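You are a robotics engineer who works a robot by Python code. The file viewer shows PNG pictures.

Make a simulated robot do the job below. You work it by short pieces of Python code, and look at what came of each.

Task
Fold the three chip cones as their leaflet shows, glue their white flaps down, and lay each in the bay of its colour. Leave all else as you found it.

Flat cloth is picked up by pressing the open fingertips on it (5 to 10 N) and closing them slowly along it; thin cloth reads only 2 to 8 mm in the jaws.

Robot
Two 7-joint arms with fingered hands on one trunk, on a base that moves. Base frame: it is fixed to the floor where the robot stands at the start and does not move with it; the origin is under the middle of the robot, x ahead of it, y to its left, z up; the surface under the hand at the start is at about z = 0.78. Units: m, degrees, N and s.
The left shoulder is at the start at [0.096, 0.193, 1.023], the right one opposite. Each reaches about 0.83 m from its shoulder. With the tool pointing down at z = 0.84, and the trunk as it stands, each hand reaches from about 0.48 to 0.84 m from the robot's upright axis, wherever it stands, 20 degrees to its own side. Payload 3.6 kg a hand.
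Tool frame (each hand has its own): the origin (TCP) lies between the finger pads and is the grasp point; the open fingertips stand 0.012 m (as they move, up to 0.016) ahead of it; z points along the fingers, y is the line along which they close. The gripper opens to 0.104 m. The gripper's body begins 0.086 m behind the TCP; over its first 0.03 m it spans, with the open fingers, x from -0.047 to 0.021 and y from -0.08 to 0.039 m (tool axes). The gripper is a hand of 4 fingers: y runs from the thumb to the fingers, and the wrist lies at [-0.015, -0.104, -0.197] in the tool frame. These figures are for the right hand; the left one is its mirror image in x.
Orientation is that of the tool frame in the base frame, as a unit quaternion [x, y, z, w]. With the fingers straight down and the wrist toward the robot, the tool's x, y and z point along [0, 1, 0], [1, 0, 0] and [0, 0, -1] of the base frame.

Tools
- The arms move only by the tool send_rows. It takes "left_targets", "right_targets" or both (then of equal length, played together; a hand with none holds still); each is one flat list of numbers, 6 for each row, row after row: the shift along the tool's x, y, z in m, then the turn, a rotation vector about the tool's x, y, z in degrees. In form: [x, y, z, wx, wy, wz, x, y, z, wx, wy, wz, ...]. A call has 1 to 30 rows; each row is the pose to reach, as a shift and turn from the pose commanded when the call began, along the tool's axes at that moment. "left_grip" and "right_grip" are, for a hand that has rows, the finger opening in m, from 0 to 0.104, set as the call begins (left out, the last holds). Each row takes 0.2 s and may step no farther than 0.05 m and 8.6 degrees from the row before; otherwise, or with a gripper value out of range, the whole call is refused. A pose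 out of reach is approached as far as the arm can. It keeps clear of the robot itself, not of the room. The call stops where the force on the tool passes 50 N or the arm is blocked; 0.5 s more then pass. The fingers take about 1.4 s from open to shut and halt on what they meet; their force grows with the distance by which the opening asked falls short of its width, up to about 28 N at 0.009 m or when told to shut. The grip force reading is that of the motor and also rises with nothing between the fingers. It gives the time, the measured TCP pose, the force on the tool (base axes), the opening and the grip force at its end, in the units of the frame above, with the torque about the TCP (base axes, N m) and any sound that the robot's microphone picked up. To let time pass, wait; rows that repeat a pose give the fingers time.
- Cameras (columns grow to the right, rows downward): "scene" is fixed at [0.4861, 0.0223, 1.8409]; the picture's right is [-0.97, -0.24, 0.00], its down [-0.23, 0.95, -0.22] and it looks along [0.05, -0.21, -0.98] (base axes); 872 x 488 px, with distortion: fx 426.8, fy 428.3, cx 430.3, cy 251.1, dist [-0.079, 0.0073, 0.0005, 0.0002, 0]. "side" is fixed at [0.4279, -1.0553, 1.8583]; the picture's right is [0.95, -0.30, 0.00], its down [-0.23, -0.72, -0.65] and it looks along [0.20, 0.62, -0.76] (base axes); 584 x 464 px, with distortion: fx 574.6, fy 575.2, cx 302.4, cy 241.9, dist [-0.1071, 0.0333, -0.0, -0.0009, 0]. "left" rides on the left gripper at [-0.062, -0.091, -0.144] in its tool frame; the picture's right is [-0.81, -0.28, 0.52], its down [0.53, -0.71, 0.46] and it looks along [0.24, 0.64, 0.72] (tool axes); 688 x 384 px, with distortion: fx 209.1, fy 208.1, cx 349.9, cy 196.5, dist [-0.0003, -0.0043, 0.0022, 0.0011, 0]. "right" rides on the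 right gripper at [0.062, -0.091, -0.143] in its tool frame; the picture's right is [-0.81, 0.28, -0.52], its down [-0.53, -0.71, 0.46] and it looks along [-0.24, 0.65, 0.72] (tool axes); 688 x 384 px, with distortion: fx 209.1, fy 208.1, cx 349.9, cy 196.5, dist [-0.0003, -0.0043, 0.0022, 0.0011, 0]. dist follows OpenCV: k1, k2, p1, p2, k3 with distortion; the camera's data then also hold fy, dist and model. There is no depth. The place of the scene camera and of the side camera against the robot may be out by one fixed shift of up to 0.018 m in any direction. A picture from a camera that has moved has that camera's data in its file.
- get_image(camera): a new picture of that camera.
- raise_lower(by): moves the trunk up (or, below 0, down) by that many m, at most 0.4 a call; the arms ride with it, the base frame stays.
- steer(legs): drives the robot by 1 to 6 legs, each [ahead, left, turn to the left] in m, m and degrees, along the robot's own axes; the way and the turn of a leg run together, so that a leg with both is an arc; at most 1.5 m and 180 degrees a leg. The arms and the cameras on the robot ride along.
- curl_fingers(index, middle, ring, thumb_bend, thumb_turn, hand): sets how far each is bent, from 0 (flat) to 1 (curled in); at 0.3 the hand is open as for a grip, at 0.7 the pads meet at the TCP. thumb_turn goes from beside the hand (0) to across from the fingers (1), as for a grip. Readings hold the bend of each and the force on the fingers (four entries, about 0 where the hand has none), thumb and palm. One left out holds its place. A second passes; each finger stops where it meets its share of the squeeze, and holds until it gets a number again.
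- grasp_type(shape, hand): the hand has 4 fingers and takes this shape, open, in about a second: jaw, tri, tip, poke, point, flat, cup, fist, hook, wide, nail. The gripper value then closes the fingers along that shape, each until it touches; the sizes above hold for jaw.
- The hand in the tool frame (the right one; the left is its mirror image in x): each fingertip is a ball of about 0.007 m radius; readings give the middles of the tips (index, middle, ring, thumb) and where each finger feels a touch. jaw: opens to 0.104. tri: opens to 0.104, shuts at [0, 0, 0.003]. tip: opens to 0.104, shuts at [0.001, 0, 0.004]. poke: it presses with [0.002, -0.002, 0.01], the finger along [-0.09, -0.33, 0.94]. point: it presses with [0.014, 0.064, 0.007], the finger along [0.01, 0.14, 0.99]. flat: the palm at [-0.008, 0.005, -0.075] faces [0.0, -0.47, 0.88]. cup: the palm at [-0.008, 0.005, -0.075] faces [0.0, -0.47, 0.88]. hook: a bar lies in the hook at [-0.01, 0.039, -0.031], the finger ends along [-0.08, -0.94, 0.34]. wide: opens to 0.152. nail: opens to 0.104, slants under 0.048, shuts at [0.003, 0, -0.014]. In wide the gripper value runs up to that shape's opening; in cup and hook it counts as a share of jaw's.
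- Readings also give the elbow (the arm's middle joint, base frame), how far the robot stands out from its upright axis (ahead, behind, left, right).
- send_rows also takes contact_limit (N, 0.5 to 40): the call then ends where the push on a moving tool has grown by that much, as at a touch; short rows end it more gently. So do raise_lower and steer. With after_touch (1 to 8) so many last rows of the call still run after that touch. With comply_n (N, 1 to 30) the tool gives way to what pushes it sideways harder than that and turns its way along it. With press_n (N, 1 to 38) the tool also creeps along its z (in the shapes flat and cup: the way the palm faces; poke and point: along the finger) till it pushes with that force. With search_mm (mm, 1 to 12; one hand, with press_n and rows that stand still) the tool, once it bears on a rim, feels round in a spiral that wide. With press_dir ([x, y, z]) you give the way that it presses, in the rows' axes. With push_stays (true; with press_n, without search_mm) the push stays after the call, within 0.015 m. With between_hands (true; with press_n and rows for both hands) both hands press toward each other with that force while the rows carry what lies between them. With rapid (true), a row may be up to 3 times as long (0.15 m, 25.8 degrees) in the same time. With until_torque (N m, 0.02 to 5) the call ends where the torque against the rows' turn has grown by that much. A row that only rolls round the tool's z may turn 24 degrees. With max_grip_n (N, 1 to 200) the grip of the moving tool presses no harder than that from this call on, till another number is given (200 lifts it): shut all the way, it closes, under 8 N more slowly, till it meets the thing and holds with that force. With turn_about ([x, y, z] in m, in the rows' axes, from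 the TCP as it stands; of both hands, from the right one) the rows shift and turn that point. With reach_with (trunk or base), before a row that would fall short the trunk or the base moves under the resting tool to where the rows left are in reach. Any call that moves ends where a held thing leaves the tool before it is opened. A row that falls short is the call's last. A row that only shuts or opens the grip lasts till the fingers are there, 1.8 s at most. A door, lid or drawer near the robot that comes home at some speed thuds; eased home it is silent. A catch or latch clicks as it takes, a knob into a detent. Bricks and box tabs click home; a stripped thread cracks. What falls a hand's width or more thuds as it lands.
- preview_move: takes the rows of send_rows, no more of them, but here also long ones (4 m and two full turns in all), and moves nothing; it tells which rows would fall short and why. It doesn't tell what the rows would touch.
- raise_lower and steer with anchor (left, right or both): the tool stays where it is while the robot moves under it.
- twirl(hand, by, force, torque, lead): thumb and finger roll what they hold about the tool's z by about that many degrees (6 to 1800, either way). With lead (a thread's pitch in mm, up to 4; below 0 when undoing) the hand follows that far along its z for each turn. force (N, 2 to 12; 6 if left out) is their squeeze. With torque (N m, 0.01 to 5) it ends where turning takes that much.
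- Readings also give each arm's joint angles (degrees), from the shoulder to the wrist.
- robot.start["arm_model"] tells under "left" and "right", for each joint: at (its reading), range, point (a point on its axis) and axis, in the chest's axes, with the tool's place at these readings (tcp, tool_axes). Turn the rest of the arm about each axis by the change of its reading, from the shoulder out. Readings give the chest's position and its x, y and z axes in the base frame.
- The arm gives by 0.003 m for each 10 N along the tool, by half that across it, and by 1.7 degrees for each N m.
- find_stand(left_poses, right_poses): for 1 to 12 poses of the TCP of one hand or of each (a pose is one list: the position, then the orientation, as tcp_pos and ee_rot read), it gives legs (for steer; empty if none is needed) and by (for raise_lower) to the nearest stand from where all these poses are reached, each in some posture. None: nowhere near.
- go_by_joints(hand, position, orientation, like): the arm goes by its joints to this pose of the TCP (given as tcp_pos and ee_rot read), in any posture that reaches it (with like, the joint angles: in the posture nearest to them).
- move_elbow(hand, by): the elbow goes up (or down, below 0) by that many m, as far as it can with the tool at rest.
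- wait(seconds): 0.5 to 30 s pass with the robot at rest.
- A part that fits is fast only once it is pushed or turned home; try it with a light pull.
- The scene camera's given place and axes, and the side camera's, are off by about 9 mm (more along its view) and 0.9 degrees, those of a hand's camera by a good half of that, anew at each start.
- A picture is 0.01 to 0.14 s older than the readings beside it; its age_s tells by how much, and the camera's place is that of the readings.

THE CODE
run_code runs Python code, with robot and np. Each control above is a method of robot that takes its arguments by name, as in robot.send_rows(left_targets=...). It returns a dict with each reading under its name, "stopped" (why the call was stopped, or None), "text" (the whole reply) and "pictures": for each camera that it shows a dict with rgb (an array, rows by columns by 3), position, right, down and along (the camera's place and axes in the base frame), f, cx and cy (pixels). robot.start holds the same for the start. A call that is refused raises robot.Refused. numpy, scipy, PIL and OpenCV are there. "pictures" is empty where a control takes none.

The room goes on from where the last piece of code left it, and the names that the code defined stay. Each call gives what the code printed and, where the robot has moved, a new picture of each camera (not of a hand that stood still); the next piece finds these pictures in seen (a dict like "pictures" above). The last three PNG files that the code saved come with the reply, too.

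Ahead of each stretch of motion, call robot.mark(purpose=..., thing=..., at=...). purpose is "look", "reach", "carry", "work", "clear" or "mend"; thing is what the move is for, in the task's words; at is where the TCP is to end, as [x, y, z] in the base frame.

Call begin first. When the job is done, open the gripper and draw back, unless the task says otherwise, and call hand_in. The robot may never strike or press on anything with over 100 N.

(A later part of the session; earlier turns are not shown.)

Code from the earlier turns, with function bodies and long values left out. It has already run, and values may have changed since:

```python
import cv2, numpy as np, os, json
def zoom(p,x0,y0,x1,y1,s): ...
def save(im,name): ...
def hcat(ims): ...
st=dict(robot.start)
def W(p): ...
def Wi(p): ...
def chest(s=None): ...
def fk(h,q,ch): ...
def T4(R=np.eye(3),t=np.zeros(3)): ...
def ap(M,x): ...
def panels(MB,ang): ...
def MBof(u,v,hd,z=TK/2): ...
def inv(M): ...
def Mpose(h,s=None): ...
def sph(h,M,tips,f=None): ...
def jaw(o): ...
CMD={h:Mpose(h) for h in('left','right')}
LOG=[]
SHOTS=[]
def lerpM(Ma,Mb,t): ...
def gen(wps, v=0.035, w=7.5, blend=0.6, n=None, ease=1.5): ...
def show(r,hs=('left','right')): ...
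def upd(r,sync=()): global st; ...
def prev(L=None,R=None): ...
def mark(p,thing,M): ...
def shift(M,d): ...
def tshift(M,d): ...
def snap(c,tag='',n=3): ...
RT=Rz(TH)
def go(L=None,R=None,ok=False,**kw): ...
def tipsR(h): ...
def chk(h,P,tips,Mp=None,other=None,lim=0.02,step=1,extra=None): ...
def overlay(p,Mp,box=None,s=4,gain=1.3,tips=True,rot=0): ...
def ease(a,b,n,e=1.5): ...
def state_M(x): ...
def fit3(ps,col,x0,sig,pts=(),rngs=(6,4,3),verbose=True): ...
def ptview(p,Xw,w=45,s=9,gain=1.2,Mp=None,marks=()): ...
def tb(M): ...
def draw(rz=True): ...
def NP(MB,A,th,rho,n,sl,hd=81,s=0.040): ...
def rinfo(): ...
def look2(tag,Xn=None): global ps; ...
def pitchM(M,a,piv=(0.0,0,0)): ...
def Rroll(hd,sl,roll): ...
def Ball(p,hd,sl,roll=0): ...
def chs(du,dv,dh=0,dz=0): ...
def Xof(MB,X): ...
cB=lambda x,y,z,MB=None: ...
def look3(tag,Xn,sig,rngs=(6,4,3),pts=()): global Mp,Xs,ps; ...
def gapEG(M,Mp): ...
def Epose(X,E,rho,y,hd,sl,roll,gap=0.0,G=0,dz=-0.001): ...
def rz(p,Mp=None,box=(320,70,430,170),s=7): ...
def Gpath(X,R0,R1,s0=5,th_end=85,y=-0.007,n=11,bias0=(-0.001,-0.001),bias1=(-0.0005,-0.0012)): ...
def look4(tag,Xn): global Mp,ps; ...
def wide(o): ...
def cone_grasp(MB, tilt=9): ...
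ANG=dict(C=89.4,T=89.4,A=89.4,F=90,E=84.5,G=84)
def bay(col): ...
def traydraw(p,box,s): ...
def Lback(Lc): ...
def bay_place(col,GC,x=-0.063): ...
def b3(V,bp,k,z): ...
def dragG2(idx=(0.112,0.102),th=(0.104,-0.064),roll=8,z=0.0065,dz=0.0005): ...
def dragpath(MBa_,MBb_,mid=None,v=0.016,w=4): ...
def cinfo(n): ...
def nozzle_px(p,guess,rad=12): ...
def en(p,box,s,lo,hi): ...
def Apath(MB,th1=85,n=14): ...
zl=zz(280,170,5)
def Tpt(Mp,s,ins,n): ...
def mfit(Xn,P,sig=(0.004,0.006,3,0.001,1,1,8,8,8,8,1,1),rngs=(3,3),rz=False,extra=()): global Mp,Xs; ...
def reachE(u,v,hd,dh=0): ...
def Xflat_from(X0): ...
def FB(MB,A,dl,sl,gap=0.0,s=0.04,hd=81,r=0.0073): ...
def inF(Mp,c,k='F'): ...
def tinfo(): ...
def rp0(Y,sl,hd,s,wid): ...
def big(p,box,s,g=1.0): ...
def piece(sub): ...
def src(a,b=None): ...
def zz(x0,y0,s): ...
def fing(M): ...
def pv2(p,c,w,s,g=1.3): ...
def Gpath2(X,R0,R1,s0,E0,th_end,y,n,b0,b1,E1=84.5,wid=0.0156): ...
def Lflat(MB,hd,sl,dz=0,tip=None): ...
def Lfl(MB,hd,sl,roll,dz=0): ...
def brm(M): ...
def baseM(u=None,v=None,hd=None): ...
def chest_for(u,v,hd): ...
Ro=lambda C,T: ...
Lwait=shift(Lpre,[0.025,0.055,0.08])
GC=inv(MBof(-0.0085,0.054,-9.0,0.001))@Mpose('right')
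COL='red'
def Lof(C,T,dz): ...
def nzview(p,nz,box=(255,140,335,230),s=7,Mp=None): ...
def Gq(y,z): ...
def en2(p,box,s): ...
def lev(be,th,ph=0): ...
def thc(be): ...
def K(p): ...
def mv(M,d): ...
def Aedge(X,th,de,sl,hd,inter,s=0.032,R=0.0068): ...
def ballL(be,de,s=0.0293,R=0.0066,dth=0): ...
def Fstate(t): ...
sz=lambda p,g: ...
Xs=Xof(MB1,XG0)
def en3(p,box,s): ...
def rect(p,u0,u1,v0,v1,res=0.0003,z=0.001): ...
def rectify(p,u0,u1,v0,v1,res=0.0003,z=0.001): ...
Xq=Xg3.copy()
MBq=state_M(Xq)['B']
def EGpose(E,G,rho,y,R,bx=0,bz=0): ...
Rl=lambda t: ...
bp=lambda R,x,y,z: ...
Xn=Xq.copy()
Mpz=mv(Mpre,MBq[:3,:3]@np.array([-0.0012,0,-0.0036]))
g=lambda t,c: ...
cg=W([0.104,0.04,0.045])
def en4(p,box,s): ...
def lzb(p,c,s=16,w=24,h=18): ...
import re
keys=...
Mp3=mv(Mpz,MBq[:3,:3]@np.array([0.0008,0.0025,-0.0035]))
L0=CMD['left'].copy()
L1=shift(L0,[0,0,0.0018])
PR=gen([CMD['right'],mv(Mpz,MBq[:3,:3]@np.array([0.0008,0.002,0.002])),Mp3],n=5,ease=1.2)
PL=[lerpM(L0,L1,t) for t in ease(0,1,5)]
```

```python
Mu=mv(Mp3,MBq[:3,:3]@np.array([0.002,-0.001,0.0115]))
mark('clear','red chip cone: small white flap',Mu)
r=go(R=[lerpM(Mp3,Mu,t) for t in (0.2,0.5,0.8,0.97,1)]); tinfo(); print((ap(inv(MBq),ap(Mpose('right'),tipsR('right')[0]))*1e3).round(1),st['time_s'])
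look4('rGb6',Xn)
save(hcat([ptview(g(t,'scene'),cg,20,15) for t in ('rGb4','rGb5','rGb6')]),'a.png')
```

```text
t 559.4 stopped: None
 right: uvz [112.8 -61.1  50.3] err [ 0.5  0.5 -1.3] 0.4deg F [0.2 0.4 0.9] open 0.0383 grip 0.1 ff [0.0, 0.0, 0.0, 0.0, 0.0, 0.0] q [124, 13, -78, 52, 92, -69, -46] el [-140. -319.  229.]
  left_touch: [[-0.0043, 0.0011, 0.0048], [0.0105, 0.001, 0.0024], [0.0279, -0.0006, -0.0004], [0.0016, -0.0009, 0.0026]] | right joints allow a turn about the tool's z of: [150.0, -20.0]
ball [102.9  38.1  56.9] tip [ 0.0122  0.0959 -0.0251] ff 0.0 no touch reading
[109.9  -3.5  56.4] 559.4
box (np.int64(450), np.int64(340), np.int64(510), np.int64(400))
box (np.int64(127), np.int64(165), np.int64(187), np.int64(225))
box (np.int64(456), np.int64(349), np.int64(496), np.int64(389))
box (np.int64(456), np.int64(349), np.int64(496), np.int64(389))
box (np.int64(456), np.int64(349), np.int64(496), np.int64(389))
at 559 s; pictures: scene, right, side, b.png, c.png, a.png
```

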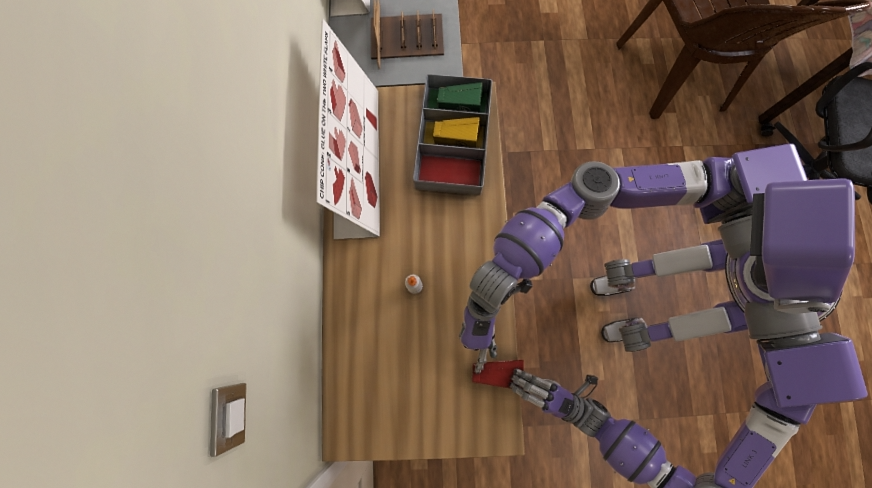

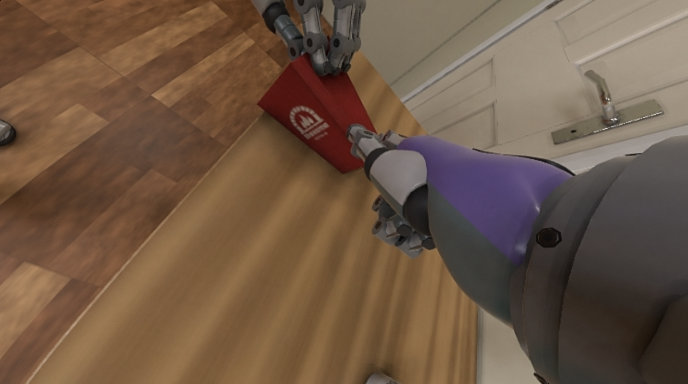

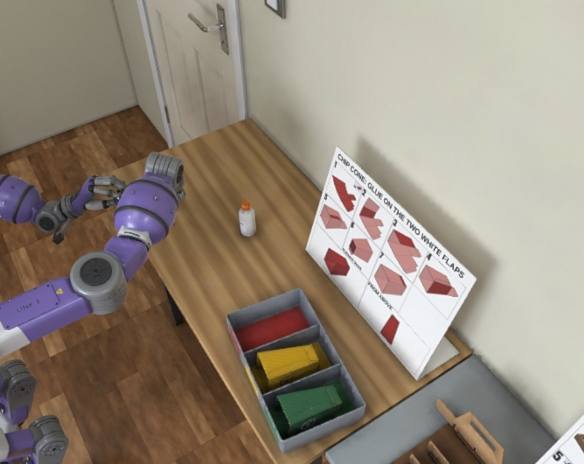

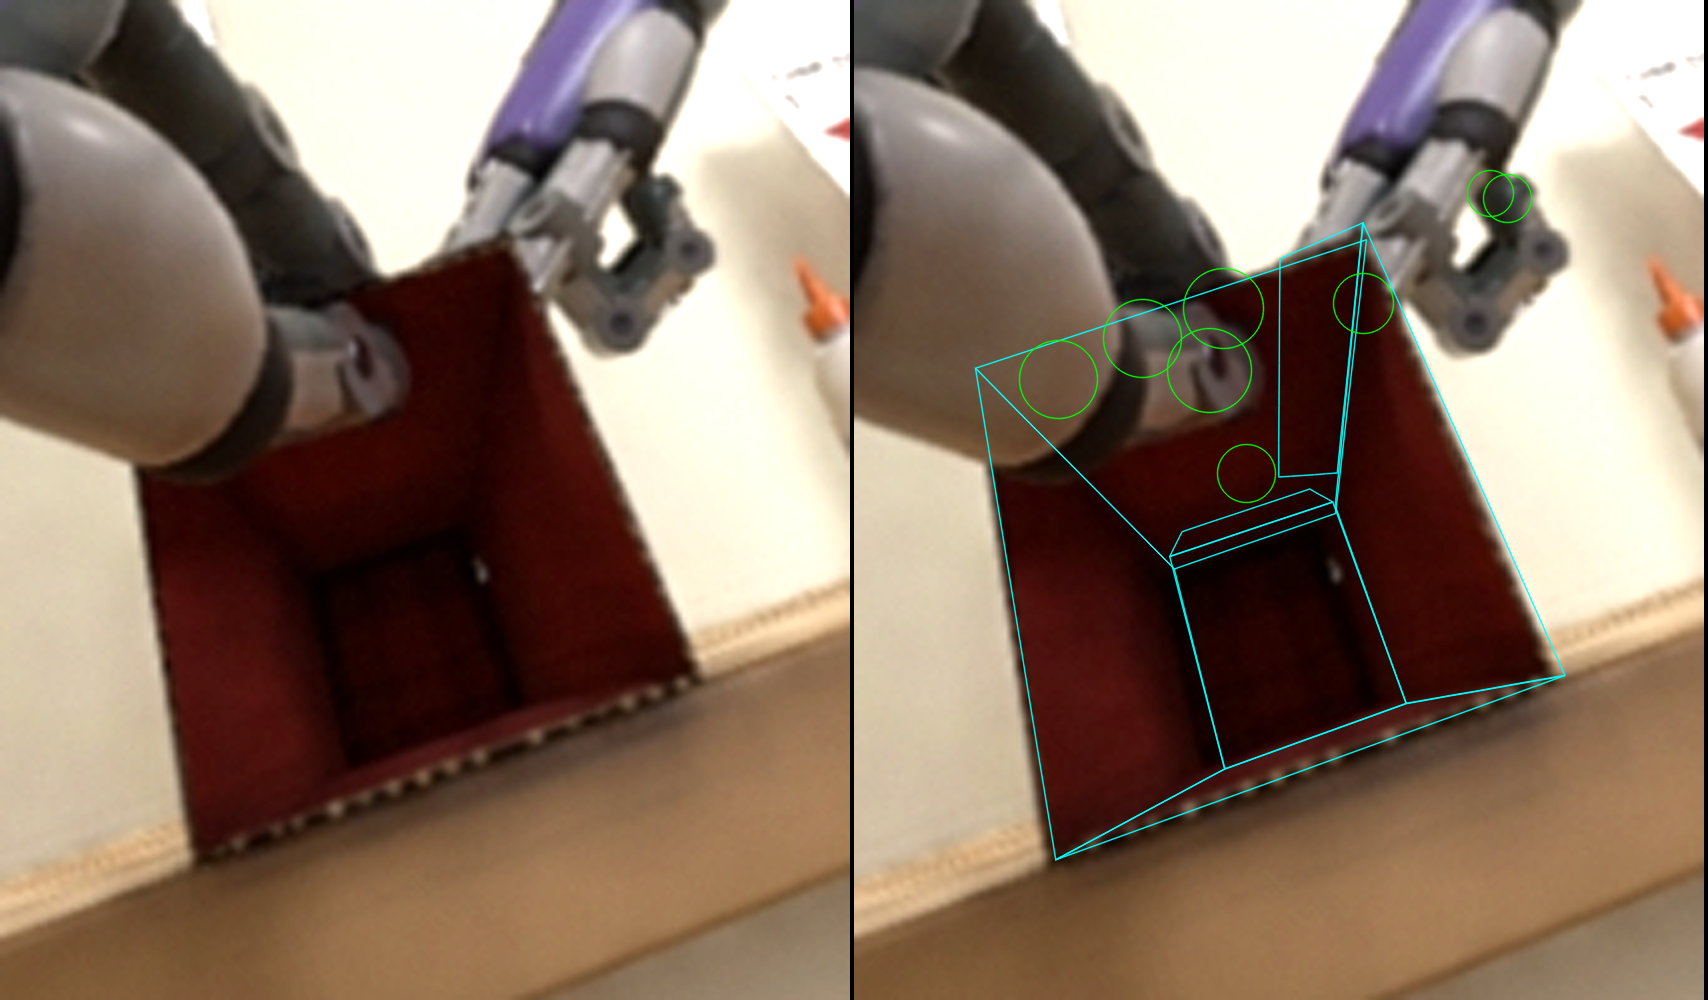

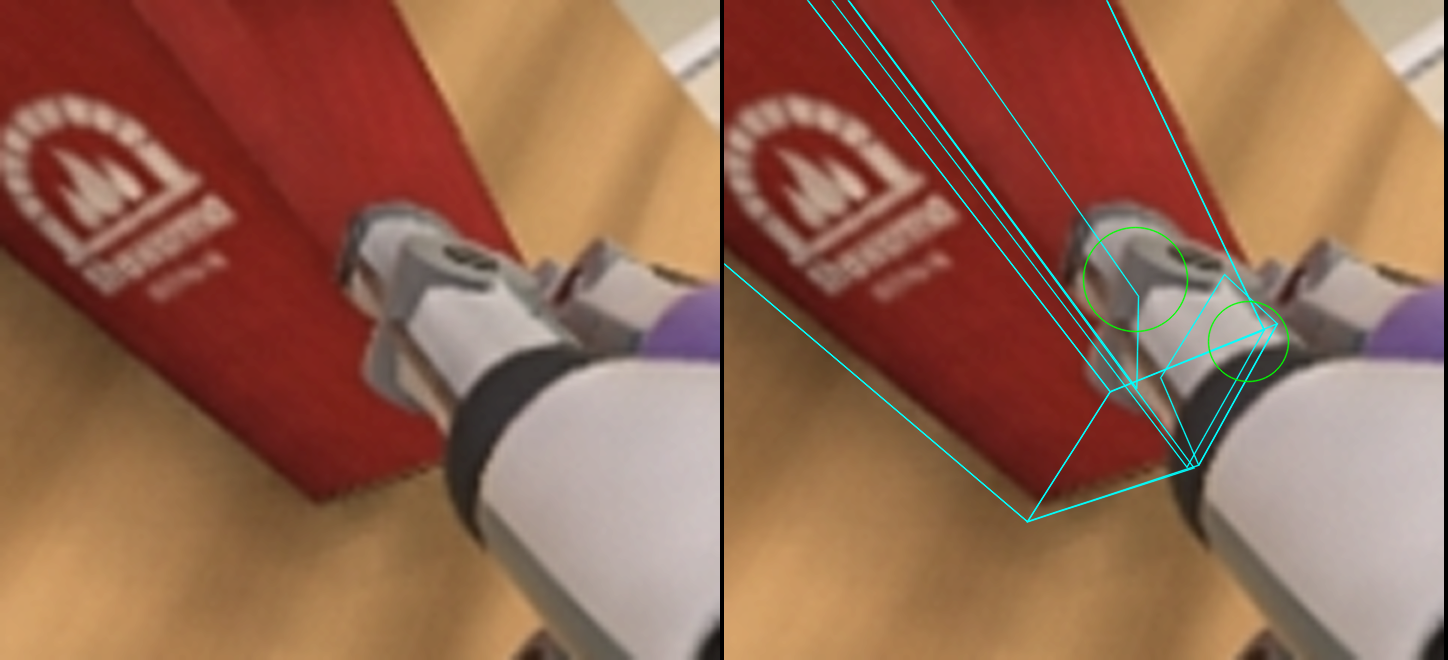

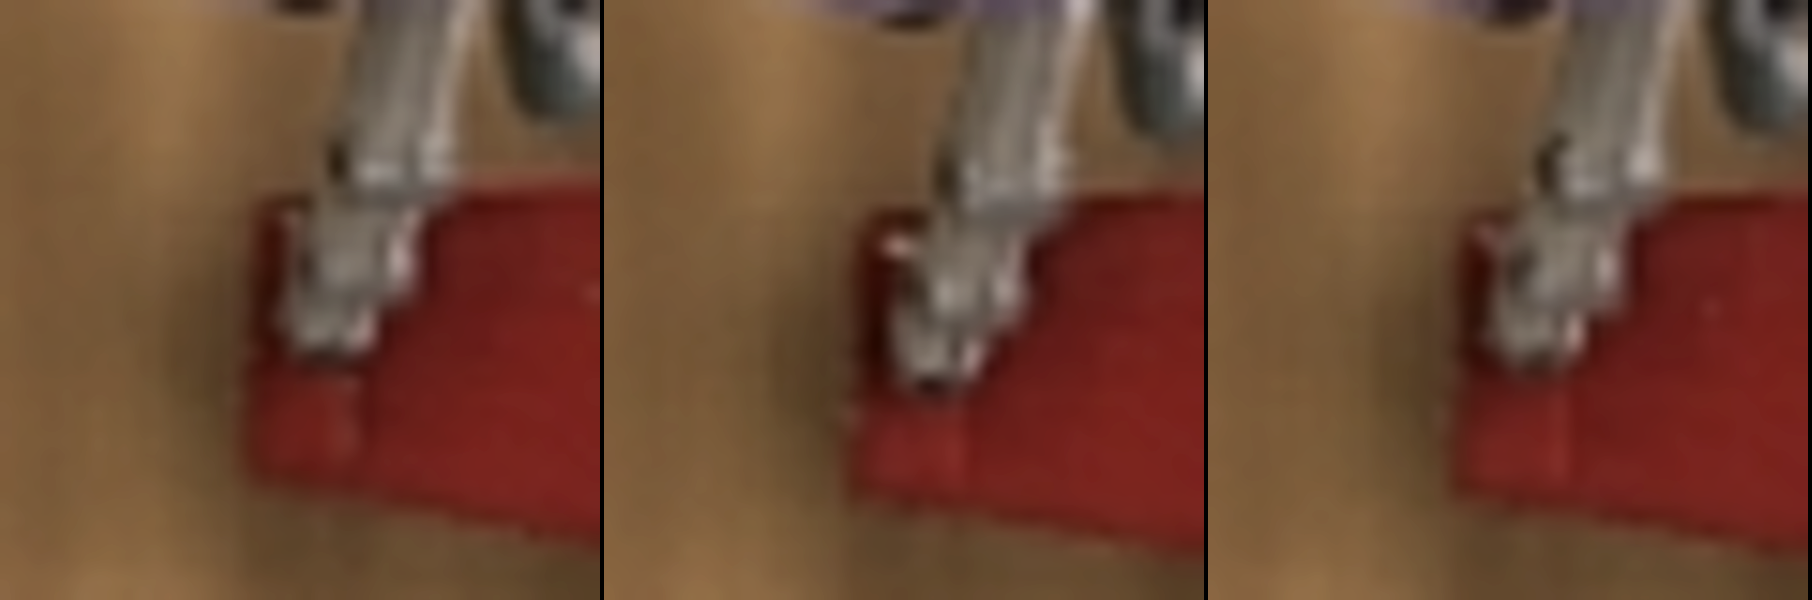

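```python
ps=[snap(c,'rdone',3) for c in('scene','side','left','right')]
Xn=Xq.copy(); Xn[2]=-4.8; Xn[10:]=[84.5,88]
mfit(Xn,dict(M1=(701,680),M2=(196,863),M0=(506,234)),sig=(.003,.003,2,.0005,.5,.5,2,2,2,1,1,1),rz=True,rngs=(4,3,2))
MBrc=MBof(Xs[0],Xs[1],Xs[2],0.001); Mpg=panels(MBrc,ANG); Mg=cone_grasp(MBrc); Mab=shift(Mg,[0,0,0.06])
Lc=CMD['left']; Lb=tshift(Lc,[0,0,-0.035]); print(tb(Lwait),tb(Lb))
wl=[Lc,Lb,T4(Ro(80,45),W([-0.034,0.112,0.084])),T4(Ro(55,10),W([-0.038,0.155,0.085])),Lwait]
PL=[Lc,Lc]+gen(wl,v=0.02,w=8); n=len(PL); print(n,[tb(M).round().tolist() for M in PL[::3]])
Rc=CMD['right']
PR=gen([Rc,shift(lerpM(Rc,Mab,0.1),[0.003,-0.003,0.032]),shift(lerpM(Rc,Mab,0.55),[0.02,-0.01,0.042]),Mab],n=n-4)
PR=[Rc]+PR+[PR[-1]]*3
QL=chk('left',PL,jaw(0.034),Mp=Mpg)
chk('right',PR,tipsR('right'),Mp=Mpg,other=[sph('left',M,jaw(0.034),fk('left',q,chest())) for M,q in zip(PL,QL)],lim=0.06); prev(L=PL,R=PR)
```

```text
fit n 246 u,v,z mm [-6.1 54.8  0.4] hd,pitch,roll [-4.2 -0.1  0.1] {'C': 89.7, 'T': 88.2, 'A': 88.6, 'F': 91.0, 'E': 84.4, 'G': 88.0}
box (np.int64(437), np.int64(312), np.int64(557), np.int64(432))
box (np.int64(83), np.int64(142), np.int64(203), np.int64(262))
B {'M1': [-8.2, 21.9, 0.3], 'M2': [-3.2, 87.9, 0.5], 'N1': [106.3, 25.1, 0.6], 'N2': [109.2, 66.9, 0.7]}
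T {'M3': [3.3, 86.9, 65.8], 'M4': [-1.7, 22.1, 66.5], 'N3': [113.2, 66.2, 43.2], 'N4': [110.3, 25.3, 43.6]}
A {'M0': [-1.2, 20.3, 68.8], 'N0': [110.6, 24.0, 44.7]}
F {'F0': [1.7, 34.7, 68.2], 'F1': [83.7, 37.7, 50.5]}
G {'G1': [95.5, 30.8, 47.9], 'G2': [97.7, 61.7, 48.2]}
[-39.1 194.5  80.7] [-16.5  67.7  68.7]
29 [[13.0, 50.0, 62.0], [-8.0, 63.0, 67.0], [-22.0, 82.0, 74.0], [-29.0, 100.0, 79.0], [-33.0, 116.0, 83.0], [-36.0, 133.0, 84.0], [-37.0, 149.0, 84.0], [-38.0, 165.0, 84.0], [-39.0, 179.0, 82.0], [-39.0, 193.0, 81.0]]
left 29 rows margin 6 maxstep 9 (array([ 93.,  56., -92., 101., -98., -54., 166.]), array([  56.,   -2.,   21.,  132.,   17., -102.,  158.]))
    C:16(ring7@3) T:15(idx7@0) A:20(th8@0) F:13(idx7@0)
right 29 rows margin 12 maxstep 6 (array([124.,  13., -77.,  52.,  91., -69., -46.]), array([136., -11., -88.,  45.,  70., -85.,  68.]))
    table:52(idx7@0) B:50(idx7@0) C:26(idx7@0) T:6(idx7@0) A:10(idx7@0) F:10(idx7@0) E:8(idx7@0) G:3(idx7@0) other:49(th8/idx7@1)
preview: every row is in reach
left fingertips at the last pose, as now bent (base frame): [[0.225, 0.183, 0.854], [0.226, 0.168, 0.853], [0.227, 0.151, 0.853], [0.224, 0.178, 0.865]]
right fingertips at the last pose, as now bent (base frame): [[0.443, 0.106, 0.897], [0.352, 0.067, 0.944], [0.353, 0.051, 0.951], [0.403, 0.127, 0.925]]
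at 559 s; pictures: scene, side, a.png, b.png, c.png
```

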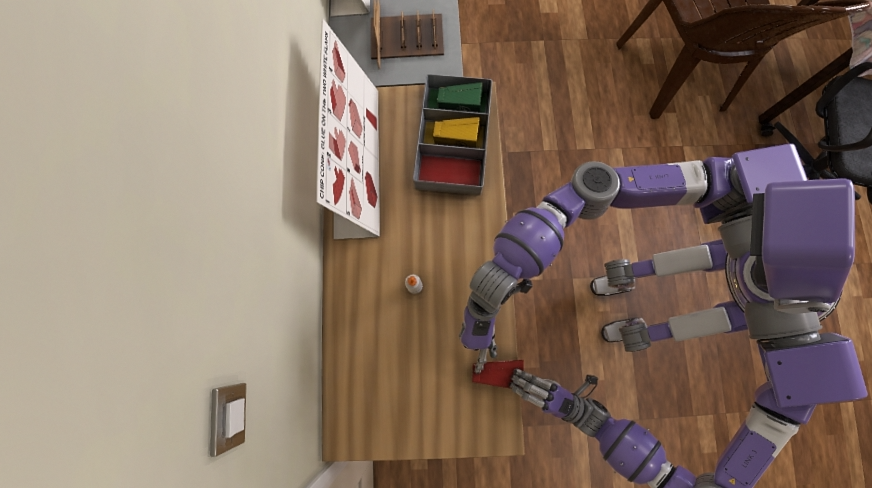

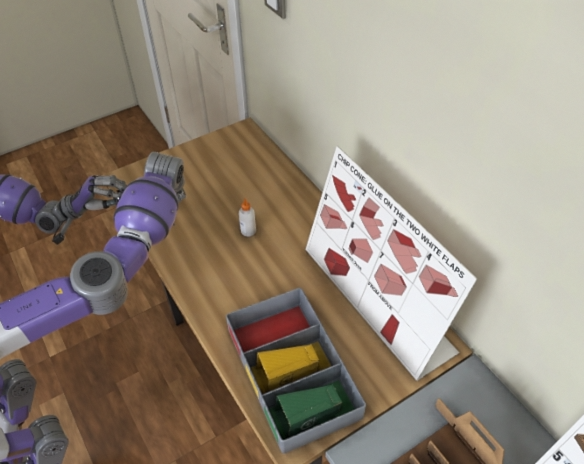

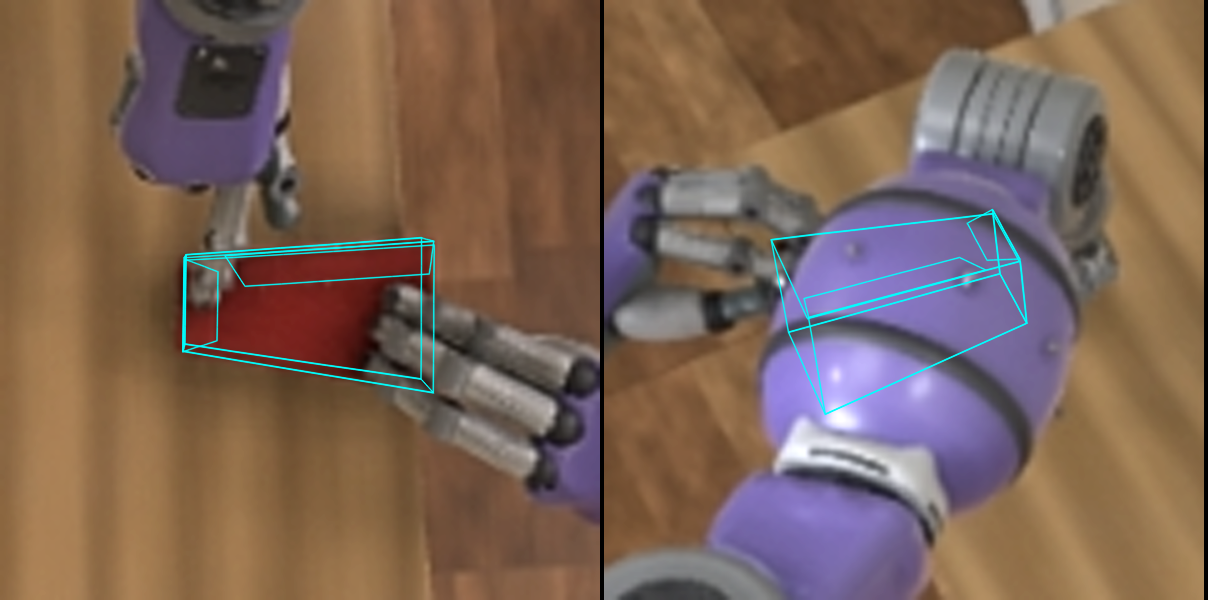

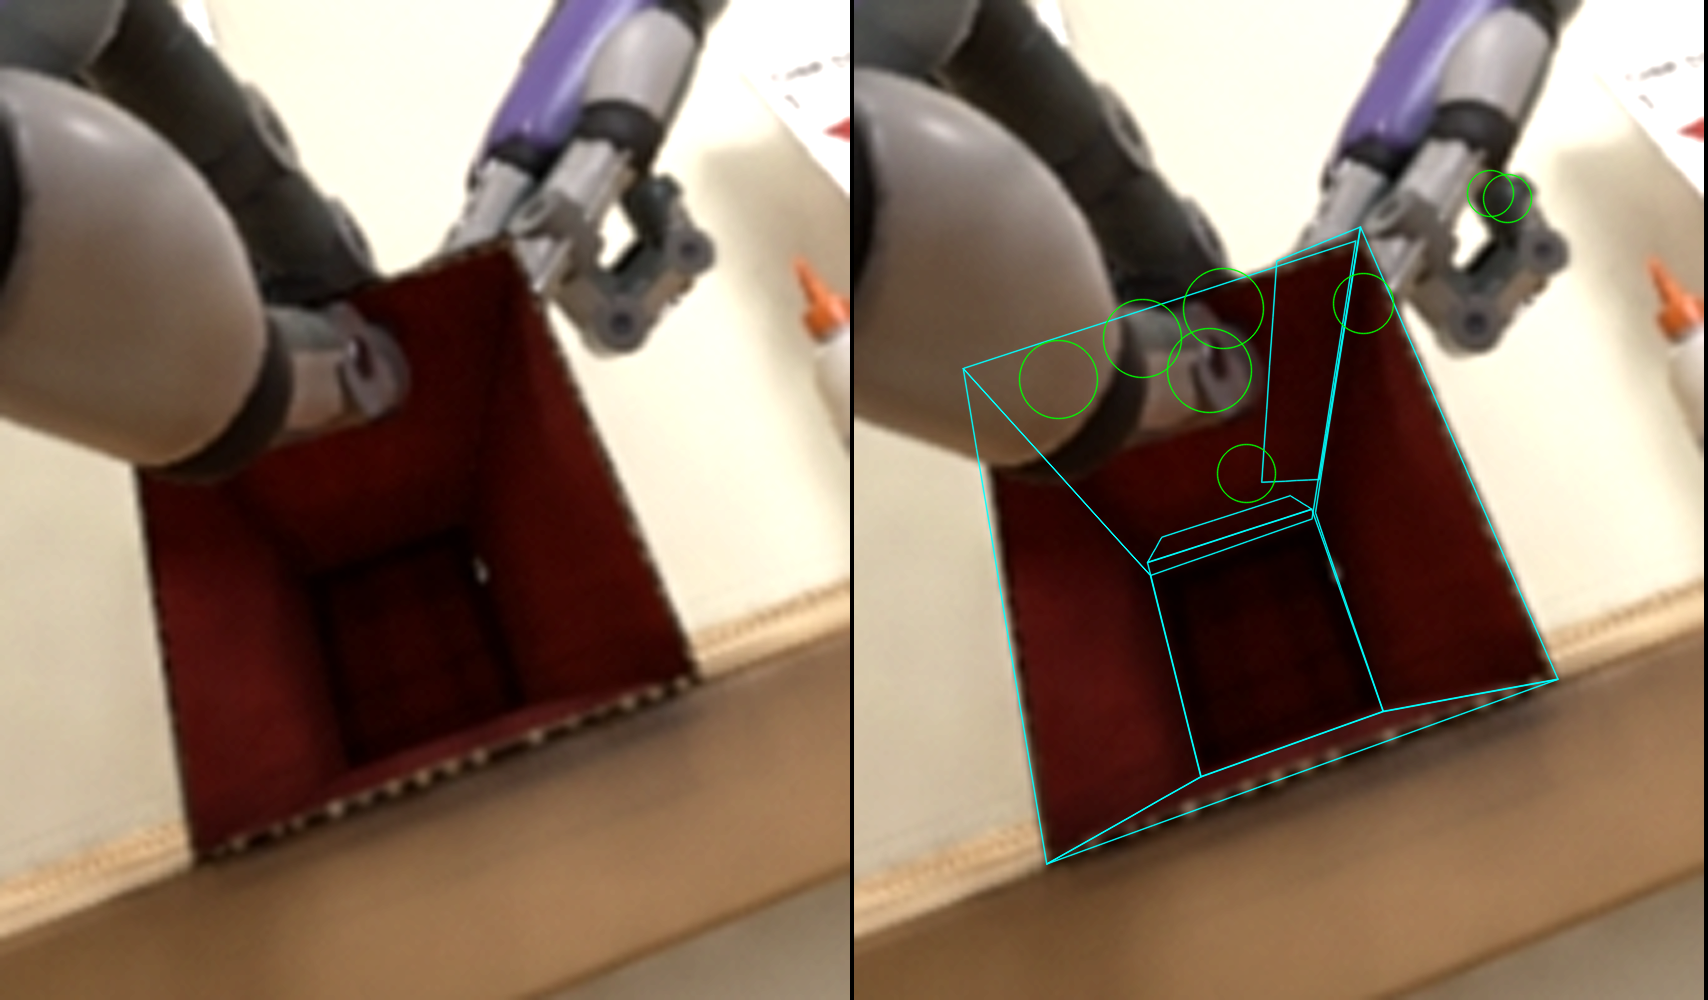

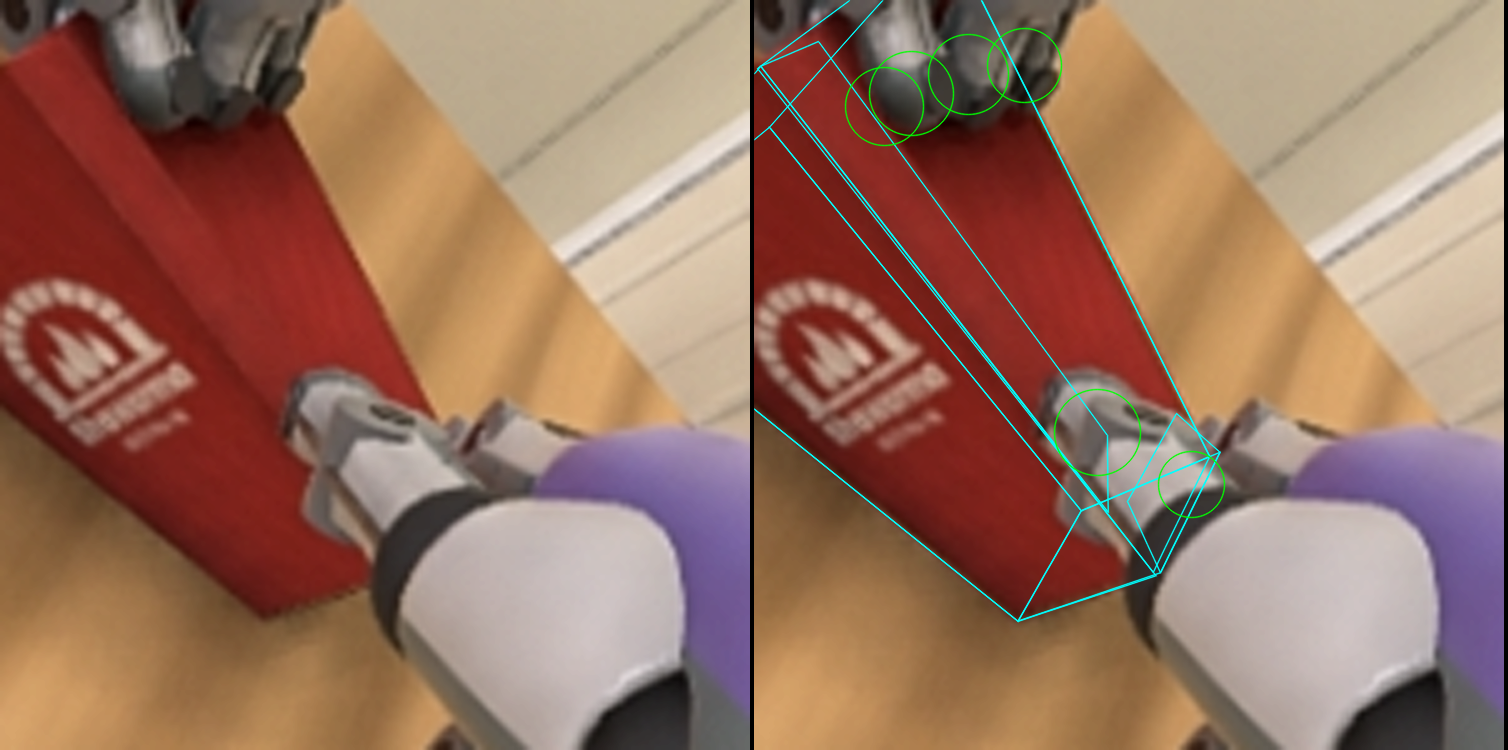

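```python
mark('reach','red chip cone',Mg)
r=go(L=PL,R=PR,left_grip=0.034)
r=upd(robot.grasp_type(shape='wide',hand='right')); show(r,['right']); print(st['right_fingertips'])
ps=[snap(c,'rcone',2) for c in('scene','side','right')]
Xn=np.array([Xs[0],Xs[1],Xs[2],0.001,0,0,89.4,89.4,89.4,90,84.5,86])
Xs=fit3(ps,COL,Xn,(.004,.004,3,.0005,.3,.3,2,2,2,1,1,1),rngs=(5,4,3)); Mp=state_M(Xs)
c=ap(Mp['B'],[0.06,0,0.03]); save(np.vstack([hcat([ptview(ps[0],c,40,10),ptview(ps[1],c,40,10)]),hcat([ptview(ps[0],c,40,10,Mp=Mp),ptview(ps[1],c,40,10,Mp=Mp)])]),'a.png'); save(overlay(ps[2],Mp,None,2),'c.png')
```

```text
t 567.0 stopped: None
 left: uvz [-39.3 192.7  80.3] err [-0.2 -1.8 -0.5] 0.4deg F [-0.1 -0.7 -0.4] open 0.0332 grip 0.1 ff [0.0, 0.1, 0.0, 0.0, 0.0, 0.0] q [52, 10, 15, 132, 25, -97, 171] el [-401.  140.  -50.]
 right: uvz [ 57.2  62.9 106.4] err [ 0.5  2.3 -1.6] 0.5deg F [ 0.5 -0.2  0.4] open 0.0383 grip 0.1 ff [0.0, 0.0, 0.0, 0.0, 0.0, 0.1] q [136, -11, -89, 45, 70, -85, 68] el [-169. -189.  287.]
  left joints allow a turn about the tool's z of: [280.0, -30.0] | right joints allow a turn about the tool's z of: [10.0, -80.0]
t 567.9 stopped: None
 right: uvz [ 57.2  62.8 106.3] err [ 0.6  2.1 -1.7] 0.5deg F [-0.3  0.2 -0.5] open 0.1265 grip 0.0 ff [0.0, 0.0, 0.1, 0.0, 0.1, 0.0] q [136, -11, -89, 45, 70, -85, 68] el [-169. -189.  287.]
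[[0.0071, 0.0816, -0.0151], [-0.0107, 0.0758, -0.009], [-0.0279, 0.0782, -0.0136], [0.0091, -0.0755, -0.0078]]
fit n 215 u,v,z mm [-4.6 57.1  0.8] hd,pitch,roll [-4.7  0.1 -0. ] {'C': 88.8, 'T': 87.5, 'A': 89.4, 'F': 90.0, 'E': 84.5, 'G': 86.0}
box (np.int64(457), np.int64(333), np.int64(537), np.int64(413))
box (np.int64(102), np.int64(159), np.int64(182), np.int64(239))
box (np.int64(457), np.int64(333), np.int64(537), np.int64(413))
box (np.int64(102), np.int64(159), np.int64(182), np.int64(239))
at 568 s; pictures: scene, right, left, side, a.png, c.png
```

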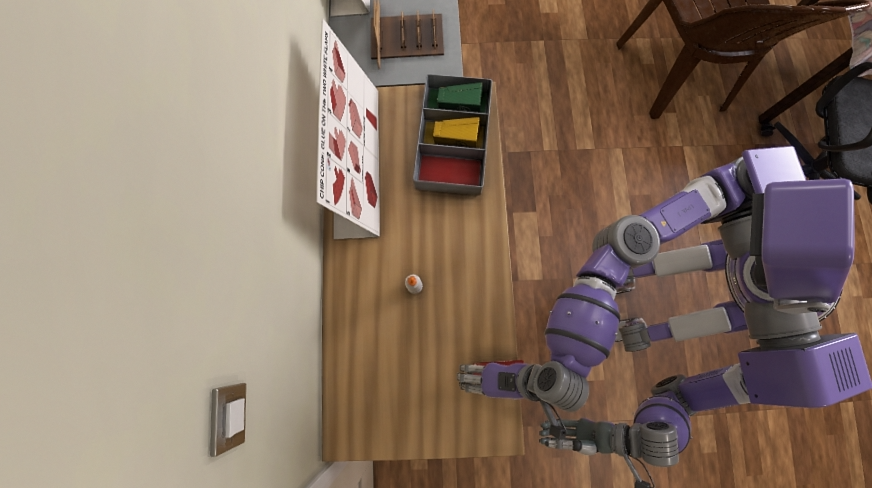

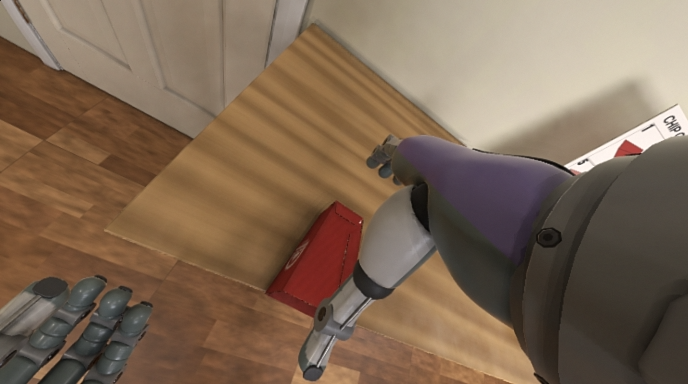

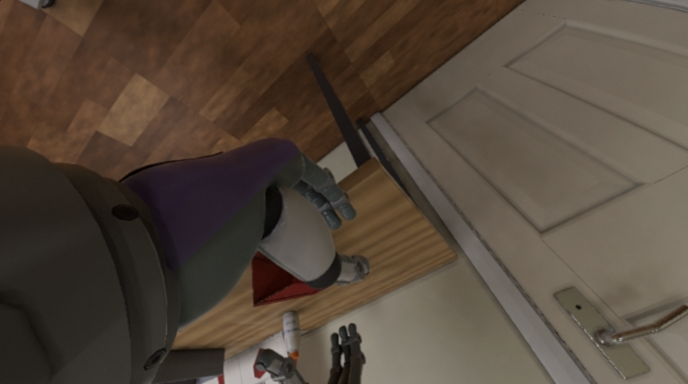

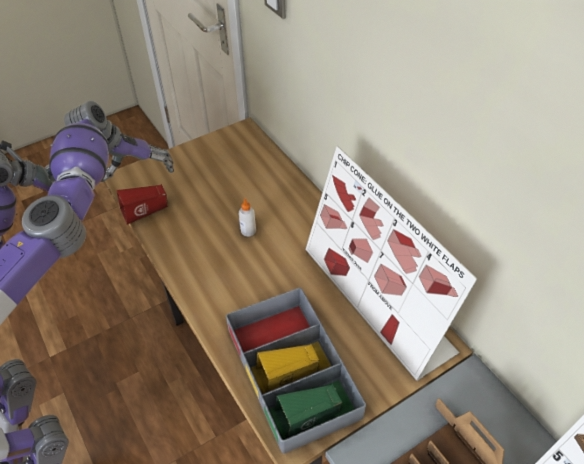

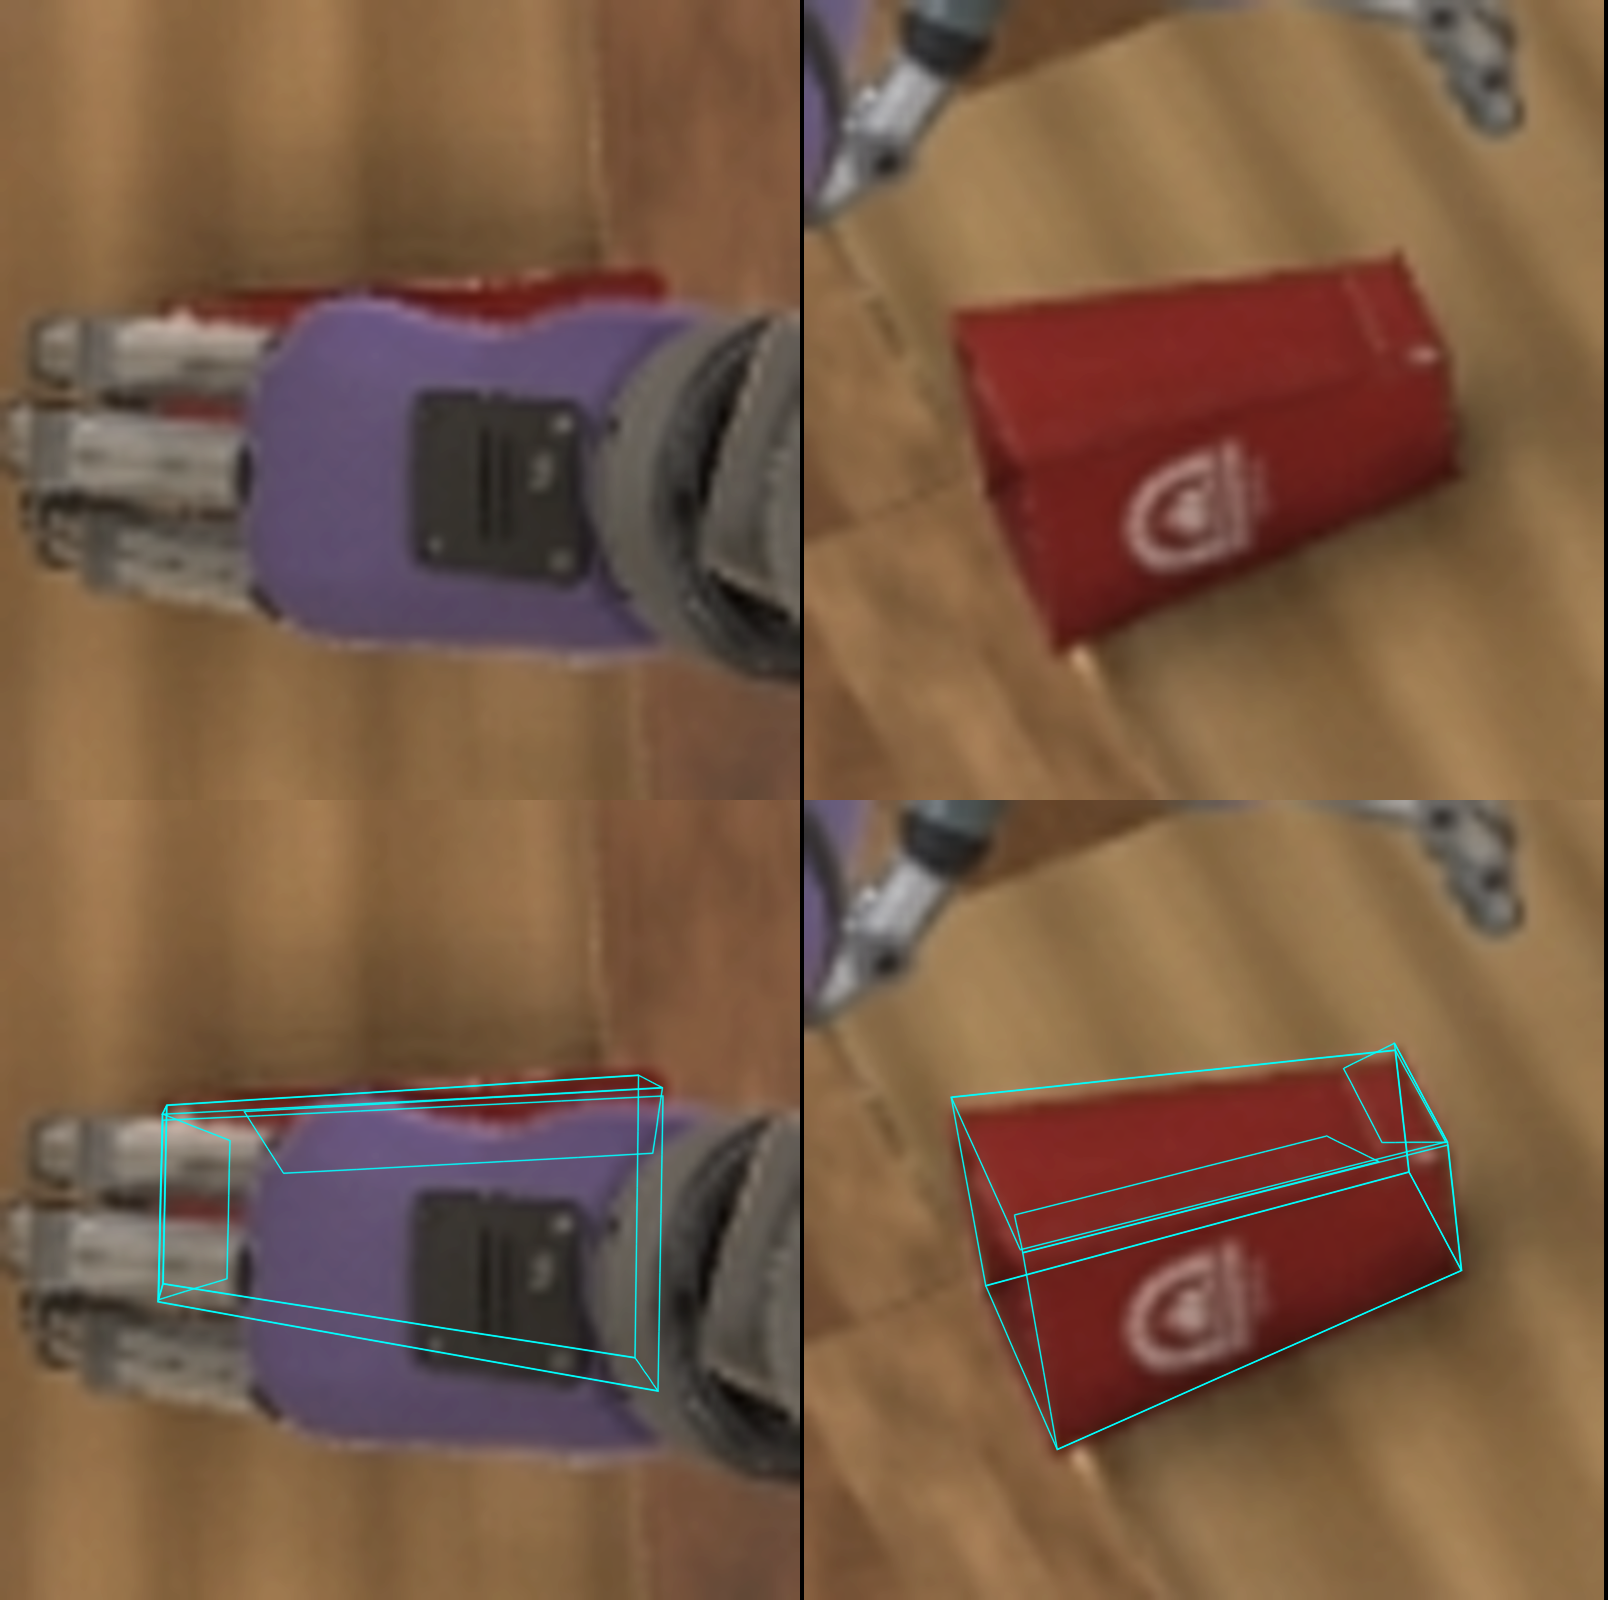

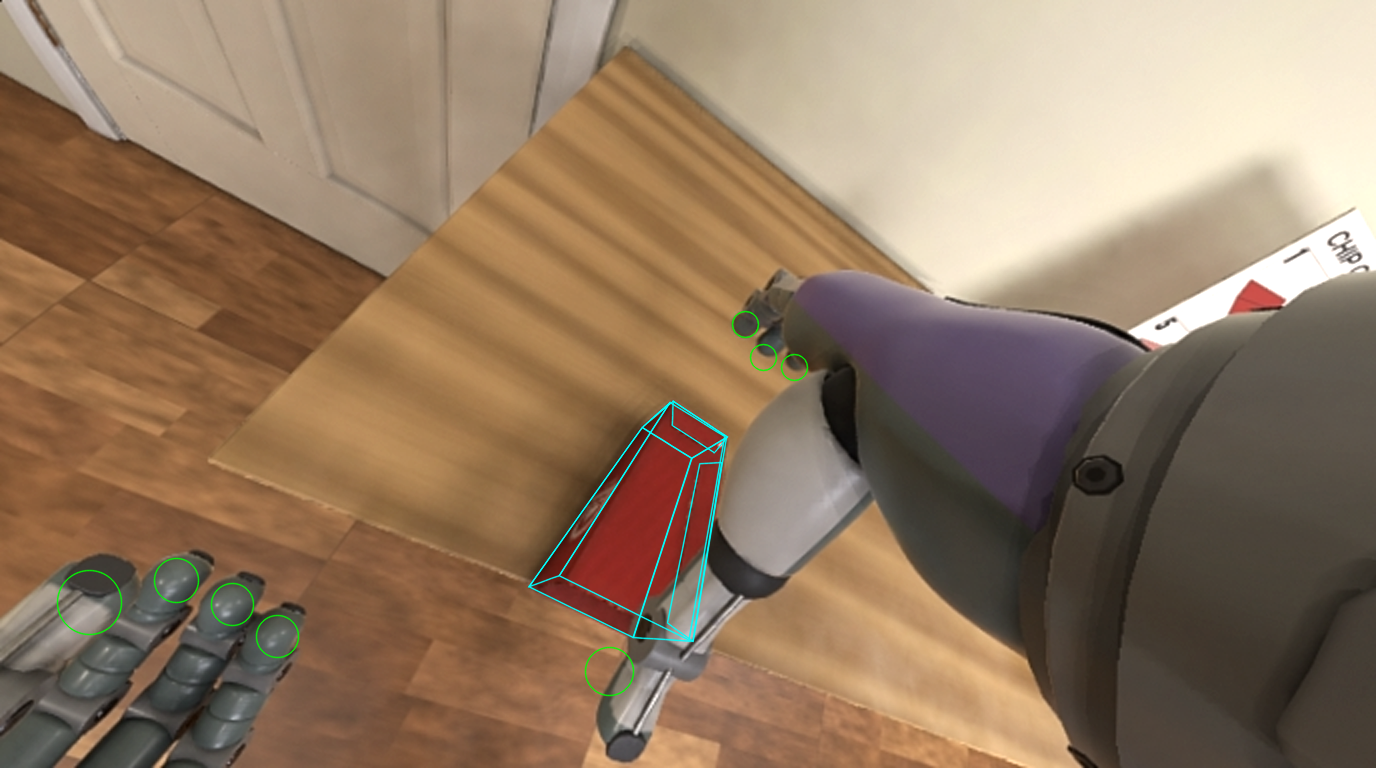

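```python
MBy=MBof(-0.0052,0.0558,-4.5,0.001); Mg=cone_grasp(MBy)
P=gen([CMD['right'],Mg],v=0.016)
mark('reach','red chip cone',Mg)
r=go(R=P,right_grip=0.136)
print((ap(inv(MBy)@Mpose('right'),st['right_fingertips'])*1e3).round(1))
r=go(R=[Mg]*5,right_grip=0.095,max_grip_n=4)
print((ap(inv(MBy)@Mpose('right'),st['right_fingertips'])*1e3).round(1))
ps=[snap(c,'rconegrip',2) for c in('scene','side','right')]
Xn=np.array([-0.0095,0.056,-4.5,0.002,0.5,0,89.4,88.5,89.4,90,84.5,86])
Xs=fit3(ps,COL,Xn,(.003,.002,2,.002,2,2,.5,.5,.5,.5,.5,.5),rngs=(5,4,3)); Mp=state_M(Xs)
save(hcat([ptview(ps[1],c,50,8),ptview(ps[1],c,50,8,Mp=Mp)]),'a.png'); save(overlay(ps[2],Mp,None,2),'c.png')
print(GC.round(4)); print((inv(Mp['B'])@Mpose('right')).round(4))
print(LOG[146]['right_finger forces'],(ap(inv(MBof(-0.0040,0.0535,-8.8,0.001))@Mpose('right',LOG[146]),LOG[146]['right_fingertips'])*1e3).round(1))
```

```text
t 569.9 stopped: None
 right: uvz [58.6 62.7 47. ] err [ 1.1  1.3 -1. ] 0.4deg F [-0.5  0.1  0.3] open 0.1366 grip 0.1 ff [0.1, 0.1, 0.1, 0.0, 0.0, 0.0] q [130, -11, -91, 47, 66, -81, 71] el [-165. -195.  252.]
  right joints allow a turn about the tool's z of: [10.0, -80.0]
[[138.5  17.5  42. ]
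 [138.1   0.4  41.8]
 [139.  -15.7  44.7]
 [ -9.5  10.6  65.7]]
t 571.7 stopped: None
 right: uvz [59.8 62.3 47.6] err [ 2.2  0.9 -0.4] 0.4deg F [ 0.2 -0.6  1.8] open 0.1139 grip 3.3 ff [2.6, 1.0, 0.0, 0.1, 3.2, 0.0] q [130, -11, -91, 47, 66, -81, 71] el [-164. -197.  253.]
  left_mean force: [0.05, -0.16, 0.02] | right_mean force: [0.4, -0.15, 0.83] | right_touch: [[0.0079, 0.0556, -0.0048], [-0.0102, 0.0557, 0.0037], -, [0.0003, -0.0596, -0.0135]] | right joints allow a turn about the tool's z of: [10.0, -80.0]
[[126.2  17.1  36.6]
 [124.7   0.3  34.4]
 [125.8 -16.3  38.3]
 [ -1.8  11.8  59.6]]
fit n 192 u,v,z mm [-7.8 57.1  0. ] hd,pitch,roll [-4.7  0.6 -0.7] {'C': 89.3, 'T': 88.5, 'A': 89.4, 'F': 90.0, 'E': 84.4, 'G': 86.0}
box (np.int64(92), np.int64(149), np.int64(192), np.int64(249))
box (np.int64(92), np.int64(149), np.int64(192), np.int64(249))
[[-0.0018  0.989  -0.1478  0.0659]
 [ 1.      0.0032  0.0092  0.0087]
 [ 0.0096 -0.1478 -0.989   0.0491]
 [ 0.      0.      0.      1.    ]]
[[-0.0024  0.99   -0.1409  0.0665]
 [ 1.      0.0036  0.0085  0.0102]
 [ 0.0089 -0.1409 -0.99    0.0483]
 [ 0.      0.      0.      1.    ]]
[5.8, 1.6, 1.1, 0.1, 9.3, 0.0] [[121.8  14.6  38.6]
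 [120.1  -2.   36.1]
 [120.7 -19.2  39.2]
 [ -3.8   9.2  60.7]]
at 572 s; pictures: scene, right, side, a.png, c.png
```

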